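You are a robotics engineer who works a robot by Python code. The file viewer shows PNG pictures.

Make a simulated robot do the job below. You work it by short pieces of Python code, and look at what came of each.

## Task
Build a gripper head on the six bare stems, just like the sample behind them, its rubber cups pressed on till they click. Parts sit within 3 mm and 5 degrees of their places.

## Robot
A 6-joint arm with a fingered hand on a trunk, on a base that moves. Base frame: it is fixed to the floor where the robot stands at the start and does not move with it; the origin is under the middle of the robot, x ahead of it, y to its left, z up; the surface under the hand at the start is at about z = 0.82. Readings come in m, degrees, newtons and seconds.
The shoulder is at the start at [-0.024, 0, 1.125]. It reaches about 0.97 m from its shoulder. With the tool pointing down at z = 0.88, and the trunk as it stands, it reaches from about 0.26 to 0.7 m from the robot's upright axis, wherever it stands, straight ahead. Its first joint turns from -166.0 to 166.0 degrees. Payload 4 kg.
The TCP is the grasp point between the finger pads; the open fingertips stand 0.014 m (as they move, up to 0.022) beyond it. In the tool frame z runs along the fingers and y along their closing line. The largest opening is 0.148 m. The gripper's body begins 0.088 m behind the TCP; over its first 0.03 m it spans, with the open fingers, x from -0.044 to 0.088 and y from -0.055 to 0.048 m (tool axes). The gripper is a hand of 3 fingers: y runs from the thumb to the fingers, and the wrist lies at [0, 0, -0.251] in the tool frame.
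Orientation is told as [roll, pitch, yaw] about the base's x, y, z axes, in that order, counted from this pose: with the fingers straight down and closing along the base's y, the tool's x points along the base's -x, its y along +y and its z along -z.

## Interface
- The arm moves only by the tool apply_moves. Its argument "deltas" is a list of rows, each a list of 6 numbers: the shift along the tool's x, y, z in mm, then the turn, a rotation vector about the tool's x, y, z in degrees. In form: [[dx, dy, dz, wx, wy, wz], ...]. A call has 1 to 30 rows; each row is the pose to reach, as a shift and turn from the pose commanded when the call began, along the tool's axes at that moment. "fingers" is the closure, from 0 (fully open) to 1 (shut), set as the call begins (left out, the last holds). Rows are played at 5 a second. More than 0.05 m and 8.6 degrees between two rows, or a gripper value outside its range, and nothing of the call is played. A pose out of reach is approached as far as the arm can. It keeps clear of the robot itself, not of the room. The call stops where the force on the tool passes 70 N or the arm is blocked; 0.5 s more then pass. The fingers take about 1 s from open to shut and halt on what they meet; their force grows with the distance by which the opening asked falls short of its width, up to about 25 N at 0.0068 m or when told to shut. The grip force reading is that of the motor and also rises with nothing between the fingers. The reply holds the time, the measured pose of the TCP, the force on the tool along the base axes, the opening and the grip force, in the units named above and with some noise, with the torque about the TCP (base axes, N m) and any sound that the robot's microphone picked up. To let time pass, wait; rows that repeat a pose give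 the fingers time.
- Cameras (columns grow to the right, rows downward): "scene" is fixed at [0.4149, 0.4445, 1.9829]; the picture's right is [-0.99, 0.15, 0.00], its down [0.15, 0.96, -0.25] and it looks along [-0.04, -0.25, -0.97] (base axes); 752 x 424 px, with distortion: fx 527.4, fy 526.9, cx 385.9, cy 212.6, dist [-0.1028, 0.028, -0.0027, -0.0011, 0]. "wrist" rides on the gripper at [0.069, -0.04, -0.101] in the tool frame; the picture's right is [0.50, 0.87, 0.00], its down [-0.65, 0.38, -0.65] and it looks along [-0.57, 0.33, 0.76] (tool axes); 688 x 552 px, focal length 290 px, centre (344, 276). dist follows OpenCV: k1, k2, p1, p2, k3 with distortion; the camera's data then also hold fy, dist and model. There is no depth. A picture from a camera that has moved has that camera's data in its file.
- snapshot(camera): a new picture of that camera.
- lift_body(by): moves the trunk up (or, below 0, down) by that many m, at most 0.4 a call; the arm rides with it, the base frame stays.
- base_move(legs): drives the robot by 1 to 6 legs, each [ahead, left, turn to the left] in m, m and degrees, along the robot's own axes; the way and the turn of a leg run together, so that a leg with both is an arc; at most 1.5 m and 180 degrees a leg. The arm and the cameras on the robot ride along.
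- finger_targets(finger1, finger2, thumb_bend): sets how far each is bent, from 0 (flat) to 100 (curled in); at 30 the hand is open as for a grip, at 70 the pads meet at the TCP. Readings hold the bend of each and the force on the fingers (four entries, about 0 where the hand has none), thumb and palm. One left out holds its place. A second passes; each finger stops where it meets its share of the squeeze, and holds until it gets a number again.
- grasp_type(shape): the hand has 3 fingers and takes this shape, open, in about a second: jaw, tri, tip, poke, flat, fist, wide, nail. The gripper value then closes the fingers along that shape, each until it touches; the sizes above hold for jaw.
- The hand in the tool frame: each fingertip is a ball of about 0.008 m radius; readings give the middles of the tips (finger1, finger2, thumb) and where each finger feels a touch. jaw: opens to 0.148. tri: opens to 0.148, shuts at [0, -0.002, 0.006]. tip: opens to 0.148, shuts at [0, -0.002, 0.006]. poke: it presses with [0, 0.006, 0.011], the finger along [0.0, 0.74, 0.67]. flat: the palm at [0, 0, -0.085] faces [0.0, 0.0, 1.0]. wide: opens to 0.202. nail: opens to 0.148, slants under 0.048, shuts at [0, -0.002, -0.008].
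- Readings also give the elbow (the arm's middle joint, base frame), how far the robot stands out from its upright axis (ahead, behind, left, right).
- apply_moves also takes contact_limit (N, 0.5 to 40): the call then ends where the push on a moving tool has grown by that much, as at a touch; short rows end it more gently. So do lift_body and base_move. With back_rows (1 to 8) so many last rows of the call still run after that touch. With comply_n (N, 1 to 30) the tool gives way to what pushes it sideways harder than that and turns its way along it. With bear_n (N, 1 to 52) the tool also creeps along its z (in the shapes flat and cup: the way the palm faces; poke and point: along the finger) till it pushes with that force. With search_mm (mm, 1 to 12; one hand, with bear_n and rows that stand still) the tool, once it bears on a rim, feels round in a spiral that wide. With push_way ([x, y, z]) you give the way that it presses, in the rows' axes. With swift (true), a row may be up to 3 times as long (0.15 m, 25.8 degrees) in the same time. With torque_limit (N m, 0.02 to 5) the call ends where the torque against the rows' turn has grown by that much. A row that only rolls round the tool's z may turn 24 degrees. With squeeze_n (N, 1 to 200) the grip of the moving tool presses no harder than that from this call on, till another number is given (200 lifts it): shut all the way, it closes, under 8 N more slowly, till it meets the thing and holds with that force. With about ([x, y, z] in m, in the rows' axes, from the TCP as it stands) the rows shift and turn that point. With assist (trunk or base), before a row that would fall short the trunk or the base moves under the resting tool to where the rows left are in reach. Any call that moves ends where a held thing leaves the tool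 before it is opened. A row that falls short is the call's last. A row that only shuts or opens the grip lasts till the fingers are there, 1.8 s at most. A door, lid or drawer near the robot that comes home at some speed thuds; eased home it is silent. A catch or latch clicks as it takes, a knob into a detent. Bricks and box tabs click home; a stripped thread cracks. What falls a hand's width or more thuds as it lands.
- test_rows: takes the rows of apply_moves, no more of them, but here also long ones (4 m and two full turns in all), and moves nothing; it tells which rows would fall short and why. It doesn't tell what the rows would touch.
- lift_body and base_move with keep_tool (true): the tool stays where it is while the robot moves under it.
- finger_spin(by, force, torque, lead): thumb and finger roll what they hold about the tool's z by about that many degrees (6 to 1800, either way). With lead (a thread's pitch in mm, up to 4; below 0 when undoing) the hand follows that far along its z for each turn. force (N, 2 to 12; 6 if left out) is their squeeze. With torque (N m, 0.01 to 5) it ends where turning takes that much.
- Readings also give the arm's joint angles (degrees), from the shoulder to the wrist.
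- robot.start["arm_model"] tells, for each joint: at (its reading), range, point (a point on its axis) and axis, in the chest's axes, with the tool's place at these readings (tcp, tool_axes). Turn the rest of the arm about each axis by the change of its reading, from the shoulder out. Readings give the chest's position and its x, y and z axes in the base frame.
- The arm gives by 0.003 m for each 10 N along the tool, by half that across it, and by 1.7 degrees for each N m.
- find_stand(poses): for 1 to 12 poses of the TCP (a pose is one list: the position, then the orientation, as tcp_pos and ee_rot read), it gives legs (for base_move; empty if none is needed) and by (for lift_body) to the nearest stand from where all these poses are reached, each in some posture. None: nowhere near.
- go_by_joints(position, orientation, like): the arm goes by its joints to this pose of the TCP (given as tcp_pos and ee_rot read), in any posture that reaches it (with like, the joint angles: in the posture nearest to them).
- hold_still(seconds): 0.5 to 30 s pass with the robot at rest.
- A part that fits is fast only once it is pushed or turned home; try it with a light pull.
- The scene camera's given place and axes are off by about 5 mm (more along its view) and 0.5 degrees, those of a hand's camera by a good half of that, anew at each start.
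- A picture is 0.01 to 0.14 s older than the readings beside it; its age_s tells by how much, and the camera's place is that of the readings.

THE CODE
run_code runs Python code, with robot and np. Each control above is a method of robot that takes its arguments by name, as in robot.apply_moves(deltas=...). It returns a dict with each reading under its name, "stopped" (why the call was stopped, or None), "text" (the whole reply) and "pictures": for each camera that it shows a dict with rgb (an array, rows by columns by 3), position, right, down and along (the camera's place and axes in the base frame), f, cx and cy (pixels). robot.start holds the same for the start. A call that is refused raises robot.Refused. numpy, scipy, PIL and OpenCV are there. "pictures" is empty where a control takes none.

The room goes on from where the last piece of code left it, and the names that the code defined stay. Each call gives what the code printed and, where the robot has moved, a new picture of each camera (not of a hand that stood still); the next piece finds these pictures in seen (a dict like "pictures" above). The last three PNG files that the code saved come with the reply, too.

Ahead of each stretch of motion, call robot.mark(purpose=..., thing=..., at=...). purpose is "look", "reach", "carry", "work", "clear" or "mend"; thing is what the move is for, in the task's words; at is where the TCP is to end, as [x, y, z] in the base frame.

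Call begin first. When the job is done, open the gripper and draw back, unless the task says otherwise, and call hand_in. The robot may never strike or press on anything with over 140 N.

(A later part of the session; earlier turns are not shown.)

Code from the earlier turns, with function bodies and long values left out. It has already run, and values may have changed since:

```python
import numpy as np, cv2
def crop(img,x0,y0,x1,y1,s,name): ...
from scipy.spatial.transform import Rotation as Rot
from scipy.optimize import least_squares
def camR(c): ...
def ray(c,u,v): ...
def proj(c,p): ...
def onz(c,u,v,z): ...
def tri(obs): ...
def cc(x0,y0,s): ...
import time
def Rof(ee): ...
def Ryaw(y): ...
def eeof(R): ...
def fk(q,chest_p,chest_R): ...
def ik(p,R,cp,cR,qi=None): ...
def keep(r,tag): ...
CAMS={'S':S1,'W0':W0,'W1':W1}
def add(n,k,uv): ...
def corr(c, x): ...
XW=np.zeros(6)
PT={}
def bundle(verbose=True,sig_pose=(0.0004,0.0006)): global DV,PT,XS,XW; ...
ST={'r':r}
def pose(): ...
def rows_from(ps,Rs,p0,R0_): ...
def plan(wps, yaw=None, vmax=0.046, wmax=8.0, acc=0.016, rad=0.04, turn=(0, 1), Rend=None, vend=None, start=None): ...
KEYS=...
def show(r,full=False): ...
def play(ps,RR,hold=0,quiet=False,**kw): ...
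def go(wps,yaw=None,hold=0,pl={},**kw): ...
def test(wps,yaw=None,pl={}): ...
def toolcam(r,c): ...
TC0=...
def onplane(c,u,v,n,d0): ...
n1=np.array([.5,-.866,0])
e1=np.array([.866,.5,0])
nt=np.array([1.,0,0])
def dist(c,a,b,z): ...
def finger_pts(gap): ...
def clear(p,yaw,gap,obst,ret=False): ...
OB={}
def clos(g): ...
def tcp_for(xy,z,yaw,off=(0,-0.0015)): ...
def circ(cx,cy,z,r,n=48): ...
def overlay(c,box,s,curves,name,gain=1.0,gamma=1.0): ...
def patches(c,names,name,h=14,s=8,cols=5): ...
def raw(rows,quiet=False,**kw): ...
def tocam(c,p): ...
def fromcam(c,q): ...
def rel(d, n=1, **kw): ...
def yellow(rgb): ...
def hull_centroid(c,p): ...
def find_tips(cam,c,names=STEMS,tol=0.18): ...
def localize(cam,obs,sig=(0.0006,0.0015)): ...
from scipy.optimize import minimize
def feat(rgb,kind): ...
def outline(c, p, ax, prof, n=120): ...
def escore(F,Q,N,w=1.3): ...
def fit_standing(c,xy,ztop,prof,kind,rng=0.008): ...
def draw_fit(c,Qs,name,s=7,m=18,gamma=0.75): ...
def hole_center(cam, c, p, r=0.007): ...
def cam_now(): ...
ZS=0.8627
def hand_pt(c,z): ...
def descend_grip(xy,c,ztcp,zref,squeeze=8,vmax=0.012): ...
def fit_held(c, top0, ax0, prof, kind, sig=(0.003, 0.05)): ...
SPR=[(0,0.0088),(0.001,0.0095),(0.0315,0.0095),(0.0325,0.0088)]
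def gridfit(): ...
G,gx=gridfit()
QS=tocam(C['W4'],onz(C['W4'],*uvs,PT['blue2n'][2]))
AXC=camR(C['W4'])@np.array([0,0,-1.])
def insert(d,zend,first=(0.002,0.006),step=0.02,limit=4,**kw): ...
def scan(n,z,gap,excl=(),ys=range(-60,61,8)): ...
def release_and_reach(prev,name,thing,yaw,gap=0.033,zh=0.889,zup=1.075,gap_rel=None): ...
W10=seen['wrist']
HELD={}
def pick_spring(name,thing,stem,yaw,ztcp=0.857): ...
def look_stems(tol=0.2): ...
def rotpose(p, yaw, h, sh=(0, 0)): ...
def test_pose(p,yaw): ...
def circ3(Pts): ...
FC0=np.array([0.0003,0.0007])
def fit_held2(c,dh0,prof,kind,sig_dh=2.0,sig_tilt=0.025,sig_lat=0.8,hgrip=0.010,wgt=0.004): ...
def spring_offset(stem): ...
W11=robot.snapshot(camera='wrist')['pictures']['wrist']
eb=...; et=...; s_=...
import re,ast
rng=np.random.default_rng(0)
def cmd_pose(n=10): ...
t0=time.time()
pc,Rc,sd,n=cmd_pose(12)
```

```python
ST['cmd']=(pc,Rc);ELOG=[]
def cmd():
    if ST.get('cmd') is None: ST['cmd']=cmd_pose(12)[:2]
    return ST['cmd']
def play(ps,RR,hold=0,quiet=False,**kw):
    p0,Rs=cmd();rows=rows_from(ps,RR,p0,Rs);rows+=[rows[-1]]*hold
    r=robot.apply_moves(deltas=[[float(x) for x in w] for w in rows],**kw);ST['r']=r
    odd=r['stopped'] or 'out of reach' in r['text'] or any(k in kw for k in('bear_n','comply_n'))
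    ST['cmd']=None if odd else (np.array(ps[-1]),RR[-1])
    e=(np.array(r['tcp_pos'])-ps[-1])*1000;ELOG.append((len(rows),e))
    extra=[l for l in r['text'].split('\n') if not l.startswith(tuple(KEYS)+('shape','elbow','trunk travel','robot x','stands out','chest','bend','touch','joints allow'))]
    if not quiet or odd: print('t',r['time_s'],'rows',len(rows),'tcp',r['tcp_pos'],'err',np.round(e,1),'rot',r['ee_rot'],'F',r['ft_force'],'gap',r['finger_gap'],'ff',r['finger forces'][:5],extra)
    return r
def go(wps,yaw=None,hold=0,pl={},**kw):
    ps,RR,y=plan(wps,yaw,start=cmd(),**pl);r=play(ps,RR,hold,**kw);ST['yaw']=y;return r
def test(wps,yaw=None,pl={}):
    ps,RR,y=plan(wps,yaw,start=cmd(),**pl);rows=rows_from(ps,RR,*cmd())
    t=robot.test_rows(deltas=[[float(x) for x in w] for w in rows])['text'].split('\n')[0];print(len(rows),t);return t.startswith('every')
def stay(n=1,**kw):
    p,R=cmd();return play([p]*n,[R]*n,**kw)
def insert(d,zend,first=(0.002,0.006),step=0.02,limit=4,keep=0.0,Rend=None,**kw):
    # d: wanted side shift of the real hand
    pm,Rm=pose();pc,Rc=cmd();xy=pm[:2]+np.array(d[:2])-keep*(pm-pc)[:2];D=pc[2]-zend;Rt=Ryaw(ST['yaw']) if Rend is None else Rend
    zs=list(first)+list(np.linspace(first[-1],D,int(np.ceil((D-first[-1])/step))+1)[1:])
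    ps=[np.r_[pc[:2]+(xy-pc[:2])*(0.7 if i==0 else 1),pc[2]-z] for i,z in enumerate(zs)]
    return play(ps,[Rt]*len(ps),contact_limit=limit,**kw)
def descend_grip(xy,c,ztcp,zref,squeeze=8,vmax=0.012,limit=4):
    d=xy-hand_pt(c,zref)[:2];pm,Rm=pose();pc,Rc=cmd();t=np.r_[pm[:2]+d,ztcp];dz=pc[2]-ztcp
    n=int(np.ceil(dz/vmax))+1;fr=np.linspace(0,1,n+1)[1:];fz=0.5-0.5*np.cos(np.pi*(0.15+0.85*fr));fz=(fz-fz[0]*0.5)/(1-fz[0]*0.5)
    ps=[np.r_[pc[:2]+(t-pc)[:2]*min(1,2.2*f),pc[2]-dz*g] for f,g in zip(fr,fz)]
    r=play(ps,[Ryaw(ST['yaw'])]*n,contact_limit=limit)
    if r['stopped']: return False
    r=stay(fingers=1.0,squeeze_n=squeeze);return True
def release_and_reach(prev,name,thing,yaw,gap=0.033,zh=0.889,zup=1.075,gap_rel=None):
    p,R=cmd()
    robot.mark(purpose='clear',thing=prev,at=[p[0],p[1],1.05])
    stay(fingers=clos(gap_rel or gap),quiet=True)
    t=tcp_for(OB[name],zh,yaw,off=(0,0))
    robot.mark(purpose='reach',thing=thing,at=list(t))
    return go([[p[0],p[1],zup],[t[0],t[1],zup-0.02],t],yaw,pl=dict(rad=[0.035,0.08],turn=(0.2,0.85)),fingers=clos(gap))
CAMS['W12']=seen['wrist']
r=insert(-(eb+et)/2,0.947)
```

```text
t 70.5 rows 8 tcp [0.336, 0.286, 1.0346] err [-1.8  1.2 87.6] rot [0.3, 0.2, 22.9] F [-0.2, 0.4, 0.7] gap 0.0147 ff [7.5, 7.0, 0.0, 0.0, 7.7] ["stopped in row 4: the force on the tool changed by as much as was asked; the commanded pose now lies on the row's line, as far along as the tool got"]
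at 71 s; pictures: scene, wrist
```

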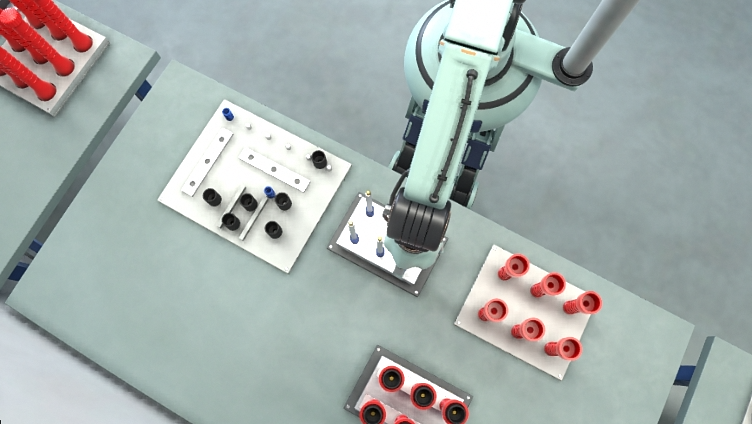

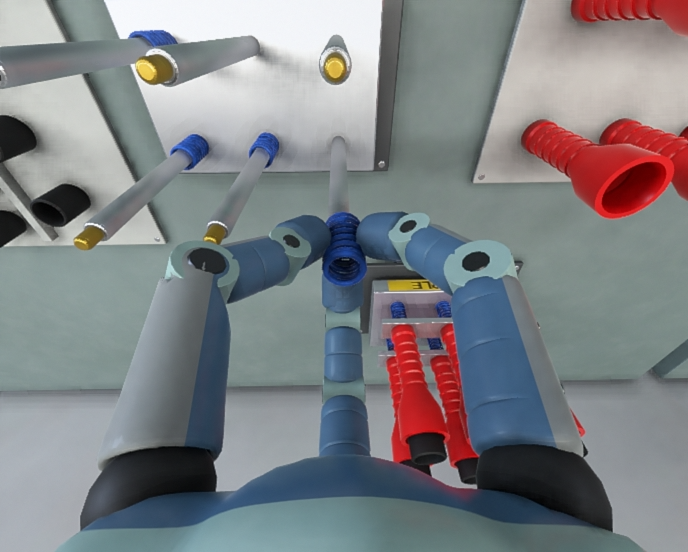

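```python
print(ST['r']['joint angles']);pc,Rc=cmd();print(pc,eeof(Rc))
eb,et,s_=spring_offset('B3')
```

```text
[-4.8, 12.9, 0.0, 106.5, -0.3, 53.0, -49.3]
[0.3377 0.2848 1.0356] [ 0.0202  0.1279 23.0166]
tips {'A2': array([-0.4, -0.1]), 'A3': array([-0. ,  0.3]), 'B1': array([0.1, 0.2]), 'B2': array([ 0.8, -1.9])} cam corr [-0.7 -0.7  1. ]
fingers say [ 0.1 -1.4] fit lat [-0.6  0. ] dh 4.3 tilt deg [-1.1 -2. ] score 0.52
bottom-stem [ -1.9   0.8 -10.4] top-stem [-1.7  1.9 22.1]
at 71 s; pictures: scene, wrist, a.png
```

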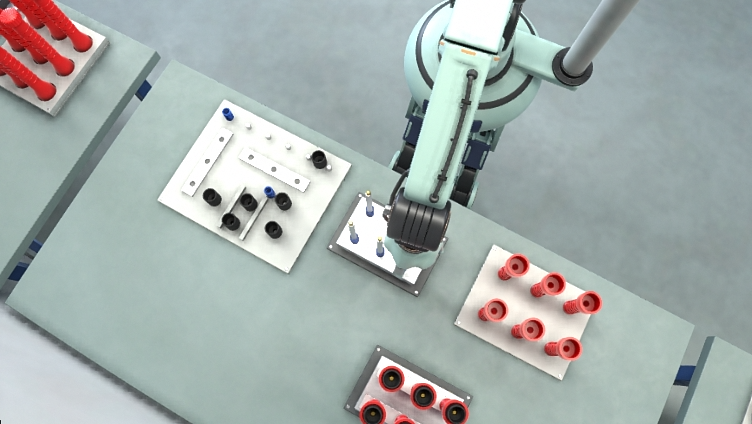

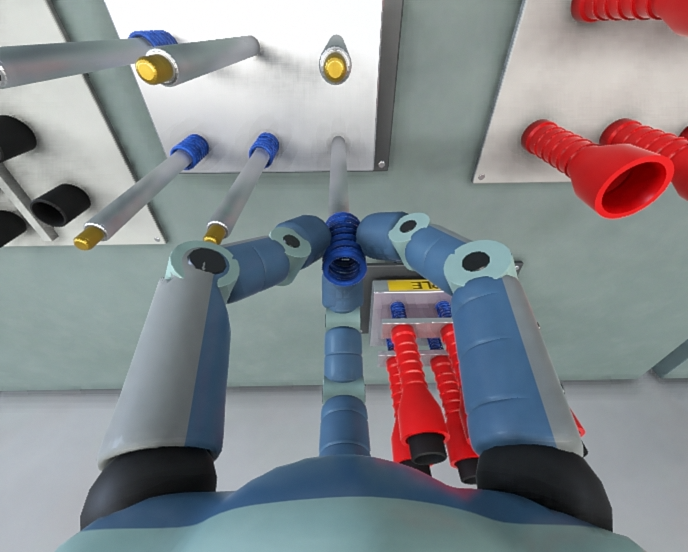

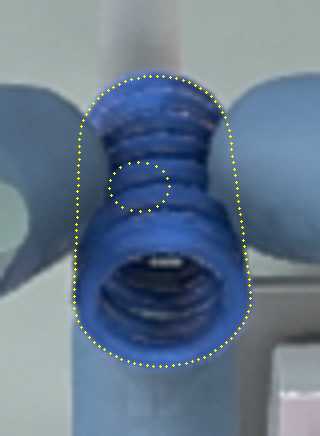

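```python
r=insert([0.0018,-0.0013],0.947,first=(-0.0005,0.0,0.004),keep=1.0)
print(r['joint angles'])
```

```text
t 75.0 rows 8 tcp [0.3394, 0.2825, 0.9475] err [-0.1 -1.   0.5] rot [-0.1, -0.2, 22.9] F [0.6, 0.4, 0.6] gap 0.015 ff [7.6, 6.4, 0.0, 0.0, 7.4] []
[-4.5, 20.9, 0.0, 111.2, -1.0, 40.2, -48.9]
at 75 s; pictures: scene, wrist
```

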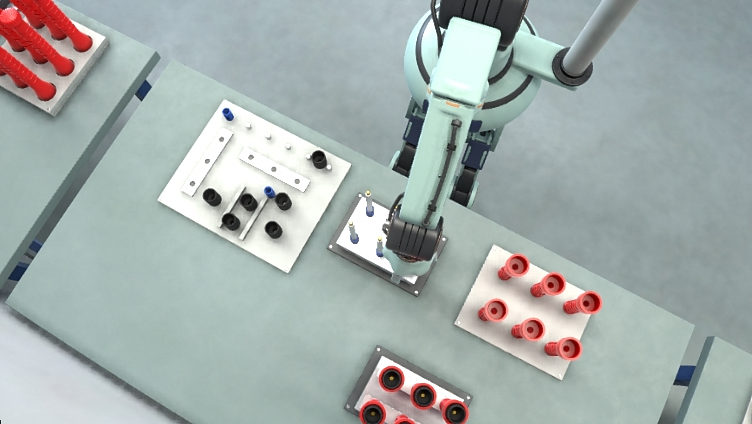

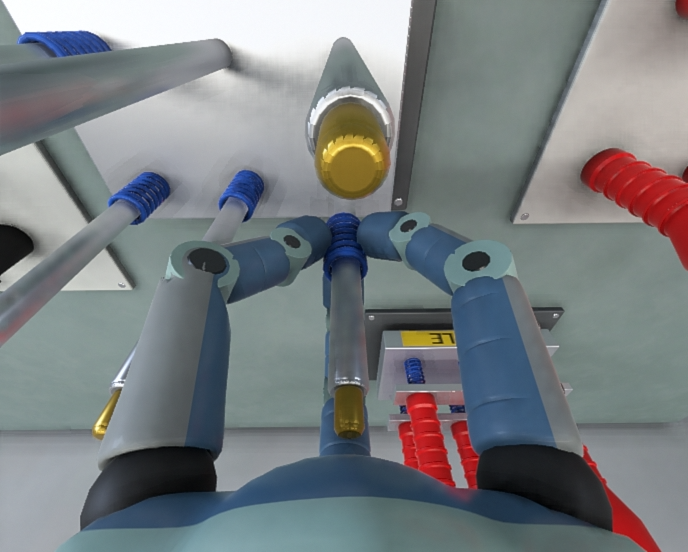

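```python
def pick_spring(name,thing,stem,yaw,ztcp=0.857):
    c=cam_now();xy,s_=fit_standing(c,OB[name][:2],ZS,SPR,'blue');print('found',xy,'moved mm',np.round((xy-OB[name][:2])*1000,1),'score',round(s_,2))
    if s_<0.5: print('poor fit');return False
    if not descend_grip(xy,c,ztcp,ZS): return False
    cg=cam_now();HELD['dh']=ZS-fromcam(cg,QS)[2]-0.001;HELD['cg']=cg
    fc=circ3(ST['r']['fingertips'])[0]
    del OB[name];p,R=cmd();t=tcp_for(PT[stem],1.055,yaw,off=fc)
    robot.mark(purpose='carry',thing=thing,at=list(t))
    r=go([[p[0],p[1],1.085],[t[0],t[1],1.085],t],yaw,pl=dict(rad=[0.09,0.025],turn=(0.15,0.8),acc=0.010));return 'out of reach' not in r['text']
r=release_and_reach('fourth blue spring','blue1','fifth blue spring',-12)
CAMS['W13']=robot.snapshot(camera='wrist')['pictures']['wrist']
if pick_spring('blue1','fifth blue spring','A3',-37): eb,et,s_=spring_offset('A3')
print(ST['r']['joint angles'])
```

```text
t 80.6 rows 20 tcp [0.6939, -0.1375, 0.8883] err [-0.3  0.3 -0.7] rot [0.3, -0.2, -11.9] F [-0.1, 0.0, -0.6] gap 0.0337 ff [0.1, 0.0, 0.0, 0.1, 0.0] []
found [ 0.6938 -0.1383] moved mm [-0.4 -0.5] score 0.79
t 82.3 rows 4 tcp [0.6943, -0.1388, 0.8558] err [-0.7 -0.5 -1.2] rot [0.3, -0.2, -11.8] F [-0.7, -0.3, -0.5] gap 0.0337 ff [0.0, 0.0, 0.1, 0.0, 0.1] []
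t 83.5 rows 1 tcp [0.6942, -0.1386, 0.8558] err [-0.8 -0.3 -1.2] rot [0.3, -0.2, -11.9] F [0.5, 0.9, 0.4] gap 0.0137 ff [7.0, 6.9, 0.1, 0.1, 6.9] ['mean force: [-0.1, 0.01, 0.38]']
t 88.2 rows 21 tcp [0.2965, 0.2294, 1.0547] err [ 0.7  0.6 -0.3] rot [0.2, 0.1, -37.1] F [-0.2, 0.2, -0.6] gap 0.0147 ff [6.7, 7.2, 0.0, 0.0, 7.5] []
tips {'A1': array([ 0.2, -0.1]), 'A2': array([-0. ,  0.3]), 'B2': array([-0. , -0.1])} cam corr [-0.7 -0.9 -0.2]
fingers say [-0.8  0.5] fit lat [-1.3  1.6] dh 3.4 tilt deg [ 0.4 -1.7] score 0.52
bottom-stem [-0.5  0.1  8.5] top-stem [ 0.4 -0.2 41. ]
[-6.9, 2.2, 0.0, 118.2, -1.1, 51.8, 13.1]
at 88 s; pictures: scene, wrist, a.png
```

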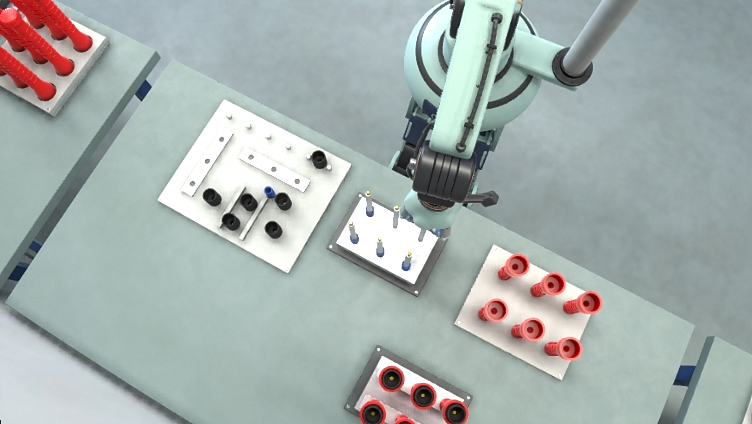

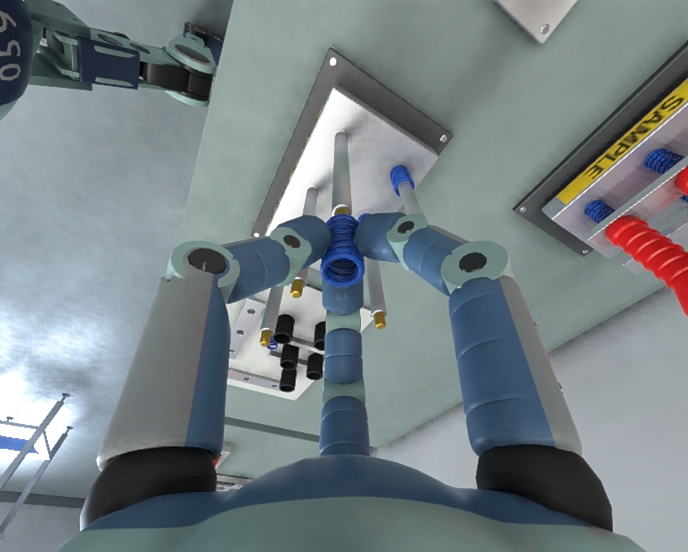

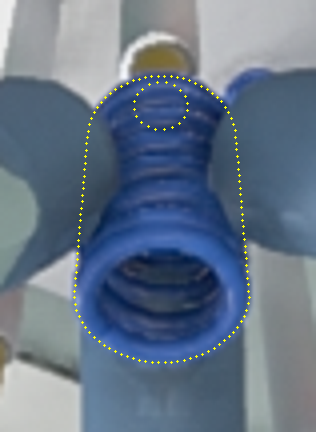

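```python
r=insert(-(eb+et)/2,0.947,keep=0.7)
if not r['stopped']:
    r=release_and_reach('fifth blue spring','blue4','sixth blue spring',-73)
    CAMS['W14']=robot.snapshot(camera='wrist')['pictures']['wrist']
    if pick_spring('blue4','sixth blue spring','A2',-37): eb,et,s_=spring_offset('A2')
print(ST['r']['joint angles'])
```

```text
t 93.0 rows 8 tcp [0.2956, 0.2287, 0.9481] err [-0.5 -0.3  1.1] rot [0.2, 0.0, -37.0] F [0.2, 0.8, -0.9] gap 0.0143 ff [7.3, 6.5, 0.0, 0.1, 8.6] []
t 97.7 rows 16 tcp [0.6091, 0.0692, 0.8894] err [-2.2 -0.7  0.4] rot [0.2, -0.3, -73.1] F [-0.4, -0.7, 1.0] gap 0.033 ff [0.0, 0.1, 0.1, 0.1, 0.0] []
found [0.6122 0.0695] moved mm [ 0.9 -0.4] score 0.51
t 99.5 rows 4 tcp [0.6105, 0.0682, 0.8568] err [-1.   1.3 -0.2] rot [0.2, -0.3, -73.1] F [-0.1, 0.5, 0.3] gap 0.033 ff [0.0, 0.0, 0.1, 0.1, 0.0] []
t 101.0 rows 1 tcp [0.6105, 0.0681, 0.8567] err [-1.   1.2 -0.3] rot [0.2, -0.3, -73.1] F [0.3, -0.7, 0.1] gap 0.0155 ff [8.1, 6.8, 0.1, 0.1, 6.7] ['mean force: [0.01, 0.04, 0.11]']
t 104.4 rows 15 tcp [0.3461, 0.1926, 1.0538] err [ 0.2  0.5 -1.2] rot [0.1, -0.2, -37.1] F [0.4, -0.1, -0.4] gap 0.0155 ff [8.7, 6.9, 0.0, 0.0, 6.3] []
tips {'A1': array([0.3, 1.1]), 'A3': array([-0. ,  0.1]), 'B1': array([-0.1, -0.5]), 'B3': array([-0.1, -0.2])} cam corr [-0.8  0.1  1.4]
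fingers say [-1.1 -0.8] fit lat [-0.3  0.9] dh 4.0 tilt deg [-0.9 -1.7] score 0.53
bottom-stem [-0.6  1.5  8.2] top-stem [ 0.2  2.  40.7]
[2.7, 1.4, 0.0, 119.4, 0.2, 51.5, 3.0]
at 104 s; pictures: scene, wrist, a.png
```

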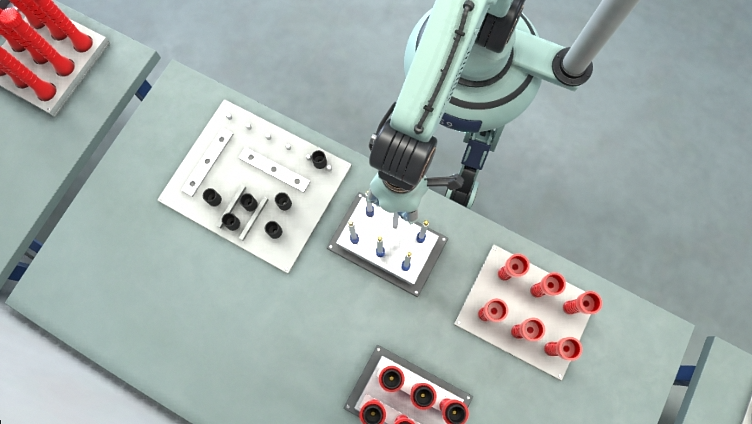

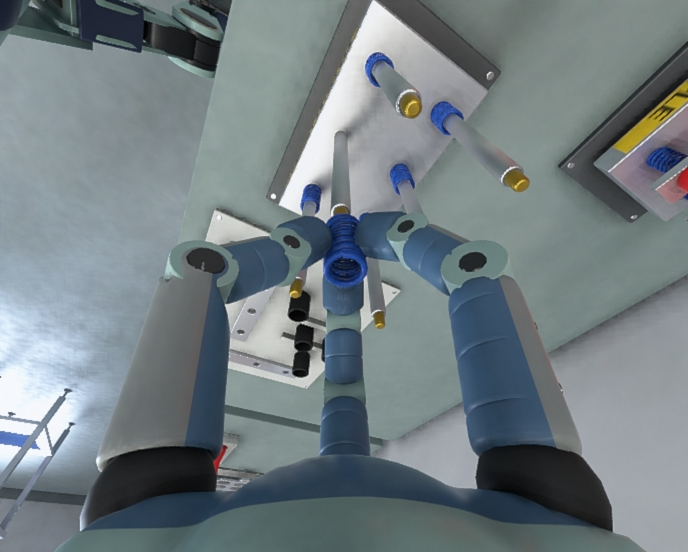

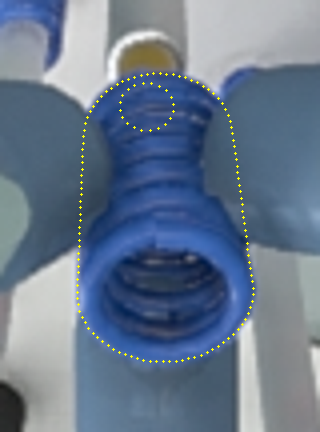

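```python
r=insert(-(eb*0.7+et*0.3),0.947,keep=0.7)
c=corr(W10,XW)
for n in ['bar1 hole','b1h2','b1h1','bar2 hole','b2h2','b2h3']:
    uv,dia,q_=hole_center(W10,c,PT[n]*[1,1,0]+[0,0,0.836]);print(n,PT[n],q_,round(dia,1))
crop(W10['rgb'],130,5,420,160,4,'a.png')
```

```text
t 109.3 rows 8 tcp [0.3444, 0.1901, 0.947] err [-2.  -0.5  0. ] rot [0.1, -0.2, -37.1] F [0.4, -0.3, 0.6] gap 0.0158 ff [8.7, 6.8, 0.0, 0.1, 5.5] []
bar1 hole [0.5493 0.0493 0.8363] [0.5484 0.0491 0.836 ] 13.8
b1h2 [0.5991 0.0123 0.8362] [0.5985 0.012  0.836 ] 14.0
b1h1 [ 0.6494 -0.0251  0.8359] [ 0.6486 -0.025   0.836 ] 14.0
bar2 hole [ 0.7148 -0.0803  0.8359] [ 0.7147 -0.0803  0.836 ] 14.0
b2h2 [ 0.7519 -0.0309  0.836 ] [ 0.7522 -0.03    0.836 ] 14.0
b2h3 [0.7893 0.0195 0.8358] [0.7885 0.0188 0.836 ] 12.8
at 109 s; pictures: scene, wrist, a.png
```

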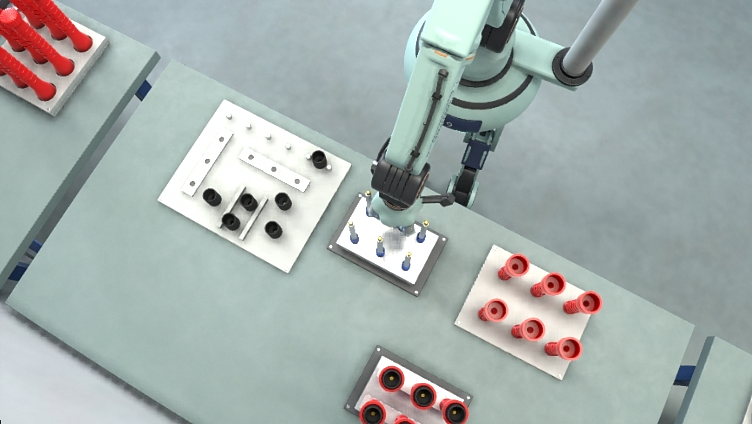

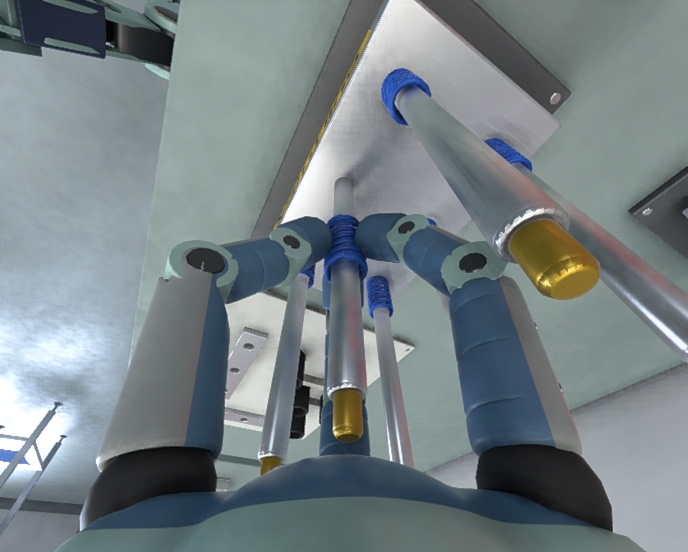

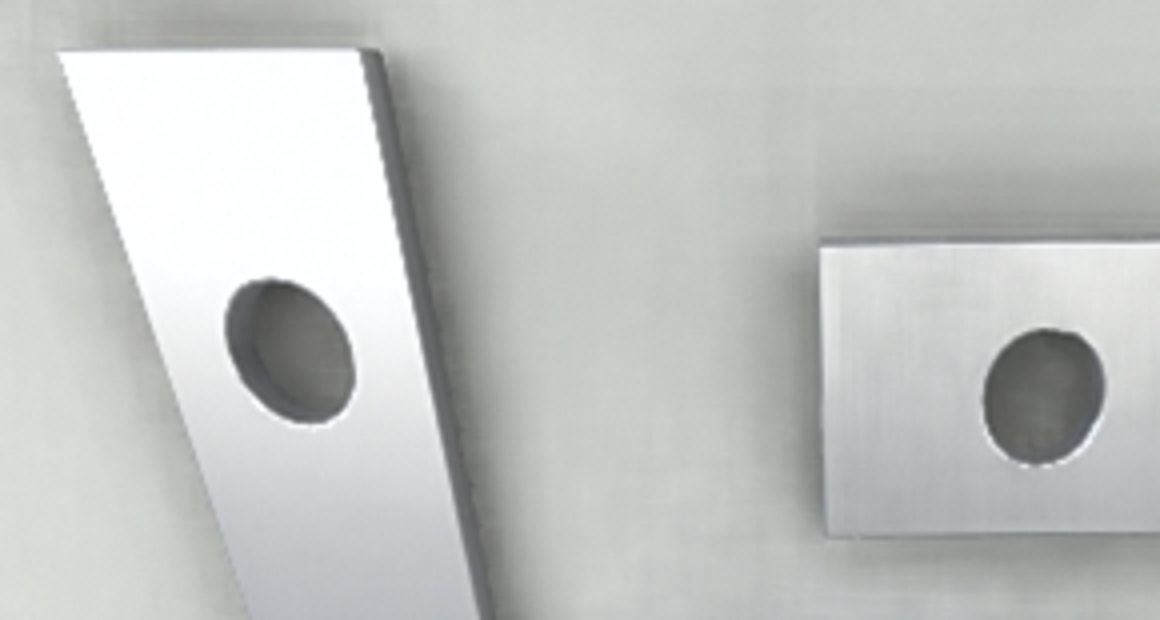

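```python
f_=cc(130,5,4);c=corr(W10,XW)
a=onz(c,*f_(360,49),0.836);b_=onz(c,*f_(57,51),0.836);print('width',np.linalg.norm(a-b_))
for z in(0.828,0.829,0.830,0.831): print(z,np.round((onz(c,*f_(384,54),z)-a)[:2]*1000,1))
print('width1',np.linalg.norm(onz(c,*f_(820,247),0.836)-onz(c,*f_(828,538),0.836)))
Ug=np.array([np.cos(gx[3]),np.sin(gx[3]),0]);Vg=np.array([-Ug[1],Ug[0],0]);YG=float(np.degrees(gx[3]))
p,R=cmd()
robot.mark(purpose='clear',thing='sixth blue spring',at=[p[0],p[1],1.05])
stay(fingers=clos(0.033),quiet=True)
t=PT['b1h2']+Vg*0.007+Ug*0.005;t[2]=0.95
robot.mark(purpose='reach',thing='first bar',at=list(t))
r=go([[p[0],p[1],1.075],[t[0],t[1],1.055],t],YG,pl=dict(rad=[0.035,0.07],acc=0.013))
r=robot.grasp_type(shape='nail');ST['r']=r;show(r)
```

```text
width 0.029894771675624873
0.828 [0.2 0.2]
0.829 [-0.   0.4]
0.83 [-0.3  0.5]
0.831 [-0.5  0.7]
width1 0.029666573249231703
t 113.5 rows 14 tcp [0.6079, 0.0139, 0.9504] err [ 0.6 -1.   0.4] rot [-0.1, 0.0, -36.5] F [0.2, -0.5, -0.2] gap 0.0329 ff [0.0, 0.0, 0.0, 0.0, 0.0] []
time_s: 114.4 | tcp_pos: [0.6077, 0.0139, 0.9509] | ee_rot: [0.0, 0.0, -36.5] | ft_force: [-0.2, 0.2, 0.5] | wrist_torque: [0.01, -0.02, 0.01] | finger_gap: 0.1408 | grip_force: 0.1 | finger forces: [0.0, 0.1, 0.0, 0.0, 0.0, 0.1] | fingertips: [[0.0697, 0.0402, 0.0076], [-0.0698, 0.0404, 0.0069], [-0.0002, -0.0811, 0.0067]] | joint angles: [42.7, 26.7, 0.0, 103.4, 7.3, 44.6, -42.4]
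at 114 s; pictures: scene, wrist
```

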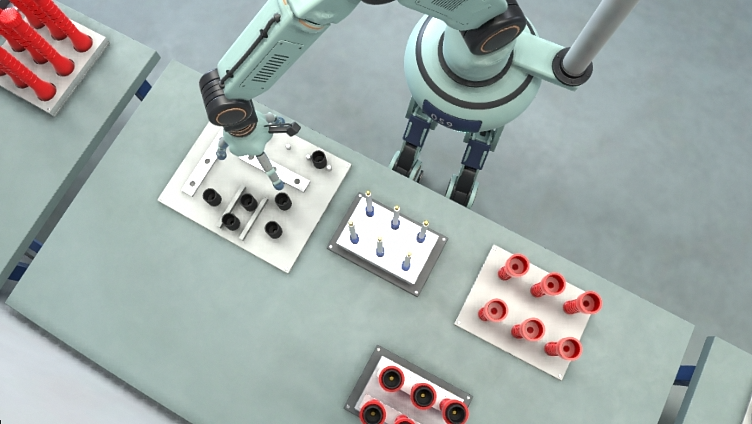

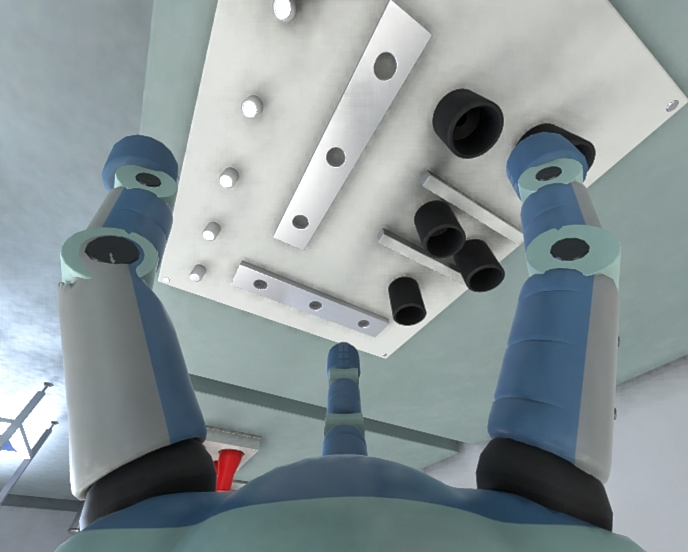

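```python
W15=seen['wrist'];CAMS['W15']=W15;c=corr(W15,XW)
for n in ['bar1 hole','b1h2','b1h1','bar2 hole','b2h2','b2h3']:
    uv,dia,q_=hole_center(W15,c,PT[n]*[1,1,0]+[0,0,0.836]);print(n,PT[n],q_,round(dia,1))
t=PT['b1h2']+Vg*0.009+Ug*0.005;t[2]=0.885
robot.mark(purpose='reach',thing='first bar',at=list(t))
r=go([t],YG,pl=dict(vmax=0.018,acc=0.008),fingers=0.57);print(r['fingertips'],r['bend'])
```

```text
bar1 hole [0.5493 0.0493 0.8363] [0.5495 0.0486 0.836 ] 13.9
b1h2 [0.5991 0.0123 0.8362] [0.5994 0.0116 0.836 ] 13.8
b1h1 [ 0.6494 -0.0251  0.8359] [ 0.6494 -0.0253  0.836 ] 13.5
bar2 hole [ 0.7148 -0.0803  0.8359] [ 0.7153 -0.0809  0.836 ] 13.1
b2h2 [ 0.7519 -0.0309  0.836 ] [ 0.7525 -0.0311  0.836 ] 13.0
b2h3 [0.7893 0.0195 0.8358] [0.7895 0.0186 0.836 ] 12.5
t 116.1 rows 6 tcp [0.6074, 0.0168, 0.8846] err [-1.1  0.3 -0.4] rot [0.0, 0.0, -36.5] F [-0.9, 0.8, 0.1] gap 0.067 ff [0.0, 0.0, 0.0, 0.0, 0.0] []
[[0.0337, 0.0205, 0.0013], [-0.0347, 0.0199, 0.0015], [-0.0004, -0.0455, 0.0059]] [54.0, 54.0, 48.0]
at 116 s; pictures: scene, wrist
```

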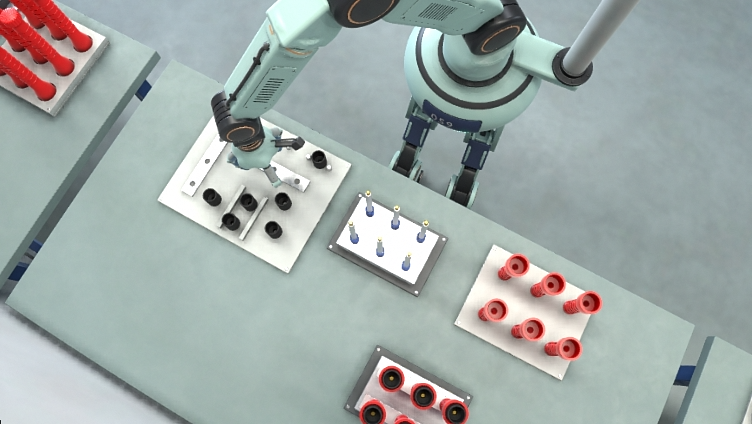

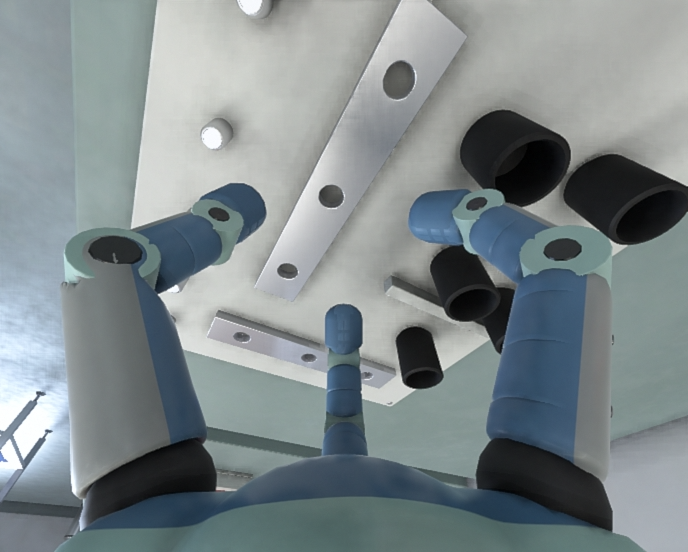

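```python
W16=seen['wrist'];TC=corr(TC0,XW)
for nm,uv,off in [('f1 dist joint',(476,203),.009),('f1 mid joint',(563,248),.011)]:
    p=onplane(TC,*uv,n1,off);print(nm,'r %.1f z %.1f'%(p@e1*1000,p[2]*1000))
for nm,uv,off in [('th dist joint',(219,213),.009),('th mid joint',(116,249),.011)]:
    p=onplane(TC,*uv,nt,off);print(nm,'r %.1f z %.1f'%(-p[1]*1000,p[2]*1000))
c=dict(TC);c['rgb']=W16['rgb']
def ball(t,r=0.008):
    t=np.array(t);d=t-TC['position'];d/=np.linalg.norm(d);a=np.cross(d,[0,0,1.]);a/=np.linalg.norm(a);b=np.cross(d,a);an=np.linspace(0,2*np.pi,40);return t+r*(np.outer(np.cos(an),a)+np.outer(np.sin(an),b))
overlay(c,(150,160,550,380),3,[(ball(t),'yellow') for t in ST['r']['fingertips']],'a.png')
print(ST['r']['text'])
```

```text
f1 dist joint r 56.3 z -13.5
f1 mid joint r 64.8 z -47.6
th dist joint r 52.6 z -16.3
th mid joint r 66.1 z -48.2
time_s: 116.1
tcp_pos: [0.6074, 0.0168, 0.8846]
ee_rot: [0.0, 0.0, -36.5]
ft_force: [-0.9, 0.8, 0.1]
wrist_torque: [-0.01, -0.02, 0.01]
finger_gap: 0.067
grip_force: 0.9
shape: nail
bend: [54.0, 54.0, 48.0]
finger forces: [0.0, 0.0, 0.0, 0.0, 0.0, 0.1]
fingertips: [[0.0337, 0.0205, 0.0013], [-0.0347, 0.0199, 0.0015], [-0.0004, -0.0455, 0.0059]]
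joint angles: [41.9, 33.7, 0.0, 104.2, 8.5, 36.7, -43.2]
elbow: [0.3755, -0.0311, 1.3894]
joints allow a turn about the tool's z of: [210.0, -130.0]
trunk travel left (down, up): [-0.275, 0.042]
robot x, y, heading: [0.1382, -0.1102, 58.8]
stands out: [0.412, 0.278, 0.337, 0.408]
chest position: [0.1137, -0.1564, 1.1282]
chest axes: [[0.5157, 0.8465, -0.1322], [-0.854, 0.5202, 0.0], [0.0687, 0.1129, 0.9912]]
at 116 s; pictures: a.png
```

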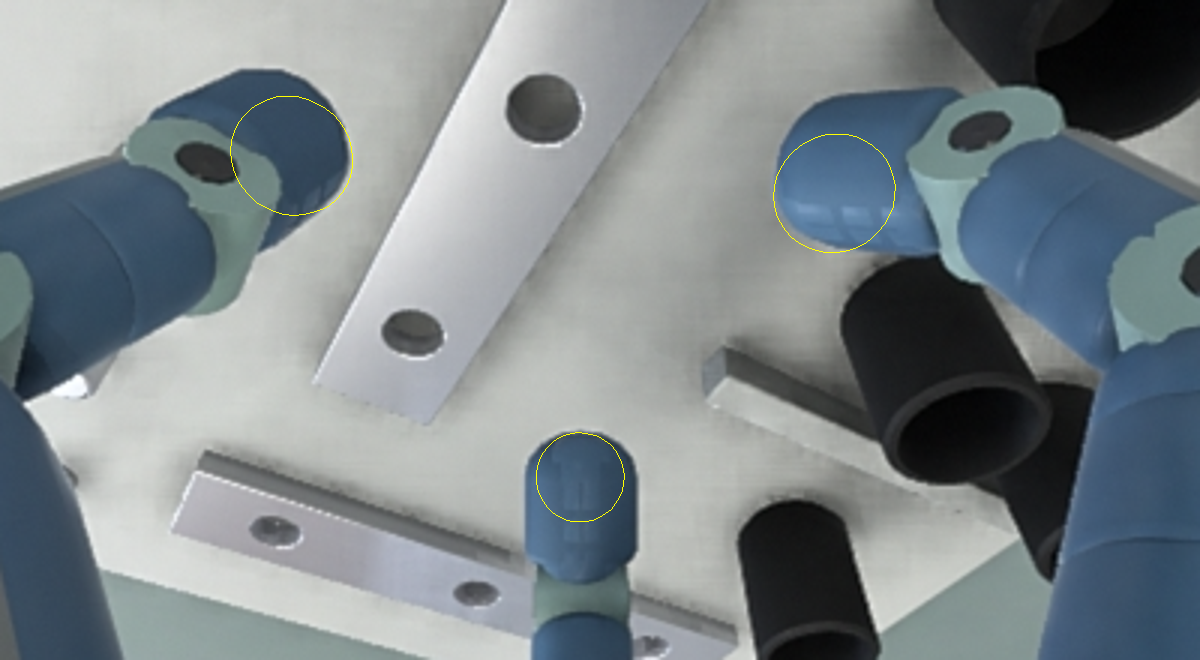

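```python
c=corr(W16,XW);H=[]
for n in ['bar1 hole','b1h2','b1h1']:
    uv,dia,q_=hole_center(W16,c,PT[n]*[1,1,0]+[0,0,0.836]);H.append(q_);print(n,q_,round(dia,1))
H=np.array(H);bc=H.mean(0);d=H[2]-H[0];yb=float(np.degrees(np.arctan2(d[1],d[0])));print(bc,yb,np.linalg.norm(d))
for nm,q_ in {'rail1':onz(corr(W15,XW),427,176,0.838),'rail2':onz(c,387,285,0.838),'cupE':PT['cupE'],'cupC':PT['cupC']}.items(): print(nm,np.round([(q_-bc)@Ug*1000,(q_-bc)@Vg*1000]))
RT=Rot.from_rotvec([np.radians(4.3),0,0]).as_matrix()
t=bc+Vg*0.011+Ug*0.017
robot.mark(purpose='reach',thing='first bar',at=[t[0],t[1],0.84])
ps,RR,y=plan([[t[0],t[1],0.872],[t[0],t[1],0.834]],yb,start=cmd(),vmax=0.008,acc=0.008,rad=0.008,turn=(0,0.45),Rend=Ryaw(yb)@RT);ST['yaw']=y
r=play(ps,RR,fingers=0.61,contact_limit=3);print(r['fingertips'],r['bend'],r.get('touch'))
```

```text
bar1 hole [0.5492 0.0472 0.836 ] 13.8
b1h2 [0.5987 0.0104 0.836 ] 13.6
b1h1 [ 0.6482 -0.0262  0.836 ] 13.4
[0.5987 0.0105 0.836 ] -36.57402745422874 0.12316101359105504
rail1 [-23.  68.]
rail2 [38. 65.]
cupE [-65.  60.]
cupC [ 2. 98.]
t 119.1 rows 8 tcp [0.6179, 0.0093, 0.8358] err [-1.   0.2  1.8] rot [-4.3, -0.1, -36.7] F [-0.4, 0.0, 1.9] gap 0.0572 ff [1.0, 0.9, 0.0, 0.0, 0.1] ["stopped in row 8: the force on the tool changed by as much as was asked; the commanded pose now lies on the row's line, as far along as the tool got"]
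[[0.0319, 0.0177, -0.0018], [-0.0325, 0.0179, -0.0022], [-0.0007, -0.0367, -0.0022]] [56.0, 56.0, 46.0] [[0.0275, 0.0203, 0.0058], [-0.0267, 0.0204, 0.0067], None]
at 119 s; pictures: scene, wrist
```

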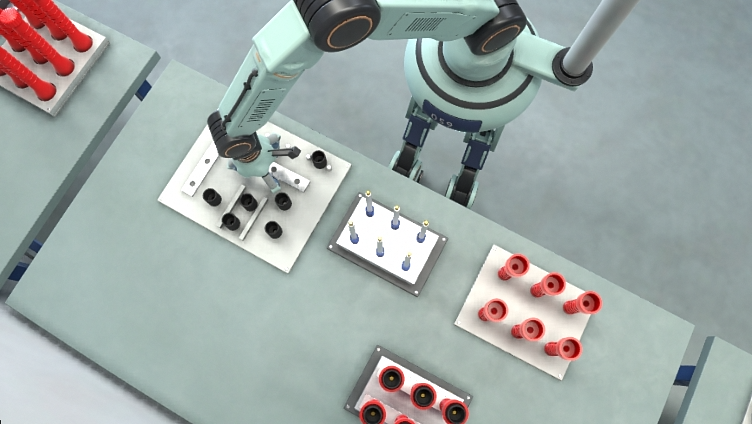

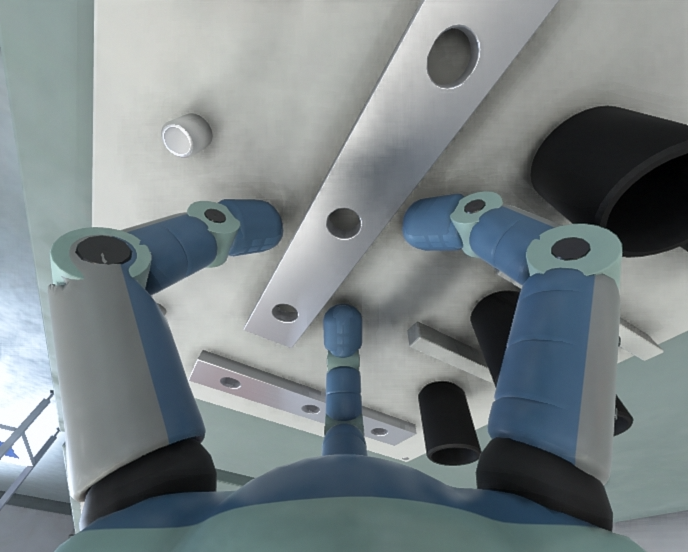

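```python
W17=seen['wrist'];c=corr(W17,XW);H=[]
for n in ['bar1 hole','b1h2','b1h1']:
    uv,dia,q_=hole_center(W17,c,PT[n]*[1,1,0]+[0,0,0.836]);H.append(q_);print(n,q_,round(dia,1))
hp=hand_pt(c,0.836);print('hand axis rel bar',np.round([(hp-np.mean(H,0))@Ug*1000,(hp-np.mean(H,0))@Vg*1000],1))
pc,Rc=cmd();print(pc,eeof(Rc))
t=pc-Vg*0.0012;t[2]=0.8345
ps,RR,y=plan([t],yb,start=cmd(),wmax=3,acc=0.03)
r=play(ps,RR,contact_limit=4);print(r['fingertips'],r.get('touch'))
```

```text
bar1 hole [0.5493 0.0476 0.836 ] 14.0
b1h2 [0.5993 0.0105 0.836 ] 13.7
b1h1 [ 0.6494 -0.0265  0.836 ] 13.6
hand axis rel bar [15.   9.7]
[0.6181 0.0096 0.8359] [ -4.1642   0.0403 -36.7062]
t 120.1 rows 3 tcp [0.6177, 0.008, 0.8338] err [ 0.3 -0.6 -0.7] rot [-0.1, -0.3, -36.6] F [-0.8, 0.0, 1.9] gap 0.0573 ff [0.4, 0.1, 0.0, 0.0, 2.1] []
[[0.0322, 0.0187, -0.0037], [-0.0316, 0.0188, -0.0022], [-0.0004, -0.0369, -0.0024]] [[0.0313, 0.0151, 0.0067], None, [0.0009, -0.0358, 0.0069]]
at 120 s; pictures: scene, wrist
```

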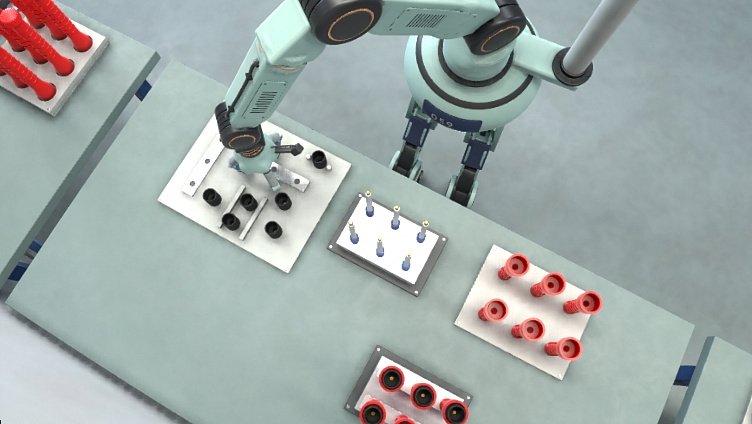

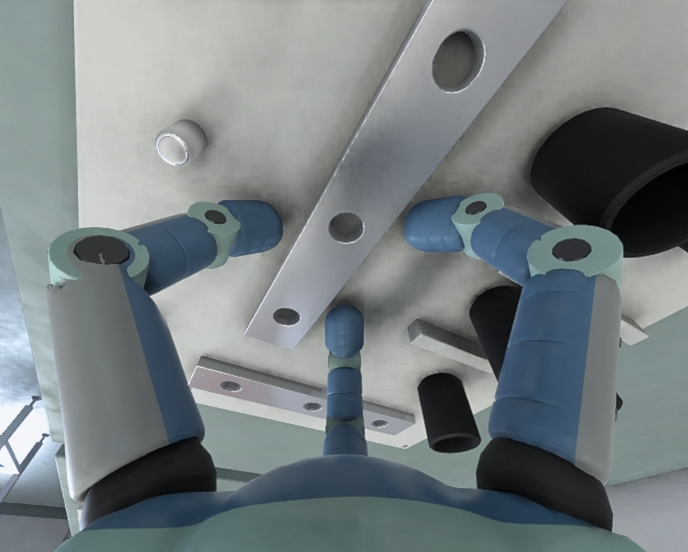

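```python
r=stay(2,fingers=1.0,squeeze_n=8,bear_n=3);print(r['fingertips'],r.get('touch'),r['grip_force'])
```

```text
t 121.0 rows 2 tcp [0.6165, 0.0077, 0.8338] err [-0.9 -0.9 -0.7] rot [-0.1, -0.3, -36.6] F [0.2, 0.2, -0.5] gap 0.0429 ff [0.1, 0.0, 0.0, 0.0, 0.1] ['mean force: [0.34, -0.25, -0.21]']
[[0.0222, 0.0125, -0.0084], [-0.0228, 0.0126, -0.0085], [-0.0004, -0.0301, -0.0081]] None 0.1
at 121 s; pictures: scene, wrist
```

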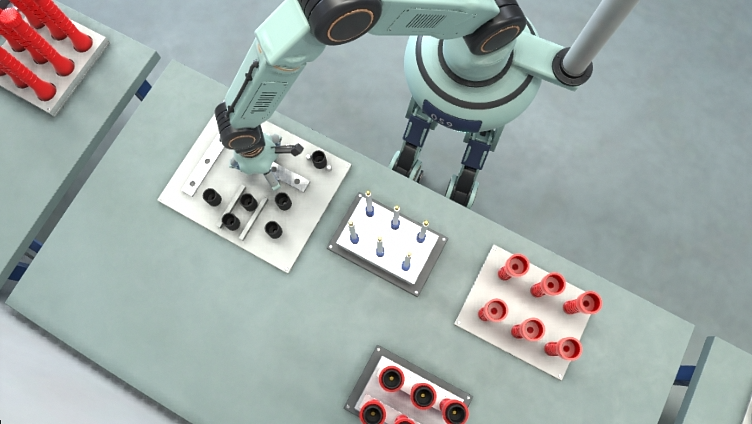

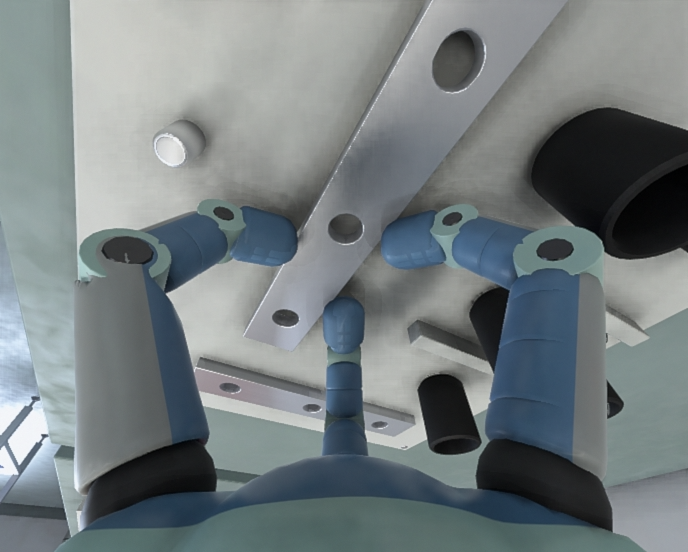

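```python
pc,Rc=cmd();print(pc,eeof(Rc))
robot.mark(purpose='mend',thing='first bar',at=[pc[0],pc[1],0.828])
t=pc.copy();t[2]=0.825
ps=[pc+(t-pc)*f for f in(0,0.3,0.65,1)]
r=play(ps,[Ryaw(yb)]*4,fingers=0.655,contact_limit=4);print(r['fingertips'],r.get('touch'),r['bend'])
```

```text
[0.6174 0.0086 0.8331] [ -0.1113   0.004  -36.5611]
t 122.6 rows 4 tcp [0.617, 0.0068, 0.831] err [-0.4 -1.8  6. ] rot [-0.1, -0.3, -36.6] F [-0.1, -0.5, -0.1] gap 0.0505 ff [0.2, 0.0, 0.1, 0.0, 0.0] ["stopped in row 4: the force on the tool changed by as much as was asked; the commanded pose now lies on the row's line, as far along as the tool got"]
[[0.0288, 0.0169, -0.0064], [-0.0291, 0.0175, -0.0057], [-0.0003, -0.0329, -0.0071]] None [59.0, 59.0, 48.0]
at 123 s; pictures: scene, wrist
```

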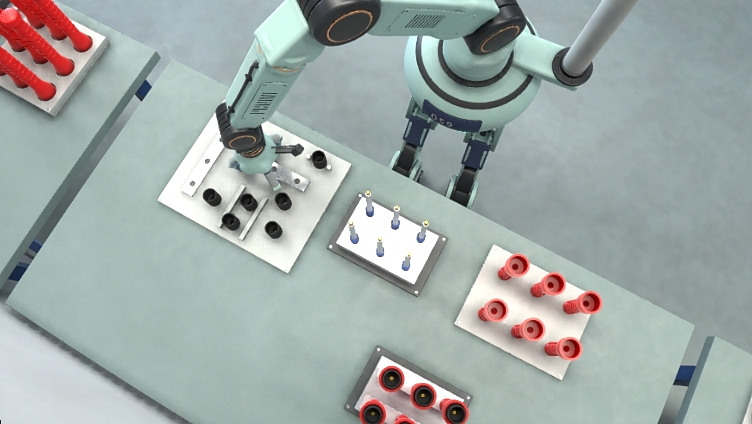

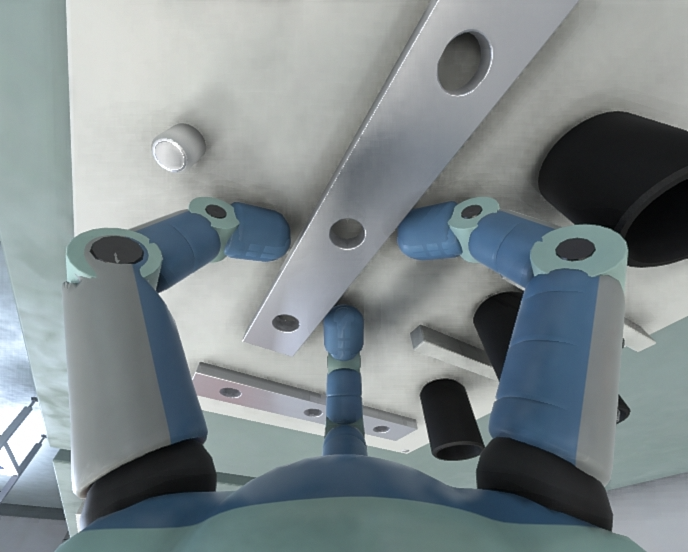

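```python
pc,Rc=cmd();print(pc)
robot.mark(purpose='reach',thing='first bar',at=[pc[0],pc[1],0.8278])
t=pc.copy();t[2]=0.8278
r=play([t],[Ryaw(yb)]);print(r['fingertips'],r.get('touch'))
r=stay(fingers=1.0,squeeze_n=9);print(r['fingertips'],r.get('touch'),r['grip_force'])
```

```text
[0.6173 0.008  0.83  ]
t 122.9 rows 1 tcp [0.617, 0.007, 0.8305] err [-0.3 -1.   2.7] rot [0.0, -0.3, -36.6] F [0.0, -0.3, 5.1] gap 0.0503 ff [2.5, 1.7, 0.0, 0.1, 0.6] []
[[0.0287, 0.0176, -0.0077], [-0.0293, 0.0172, -0.0073], [-0.0003, -0.0329, -0.0071]] [[0.026, 0.0131, 0.0024], [-0.0246, 0.0164, 0.0023], [0.0022, -0.0297, 0.0012]]
t 123.6 rows 1 tcp [0.617, 0.0066, 0.8279] err [-0.3 -1.4  0.1] rot [-0.1, -0.3, -36.6] F [0.4, 0.3, 0.5] gap 0.0428 ff [0.2, 0.3, 0.1, 0.1, 1.2] ['mean force: [-0.42, -0.03, 2.52]']
[[0.0228, 0.0139, -0.0083], [-0.0223, 0.0127, -0.0079], [-0.0001, -0.0321, -0.0069]] [None, [-0.0223, 0.0056, -0.0078], [0.0032, -0.0259, -0.0015]] 3.4
at 124 s; pictures: scene, wrist
```

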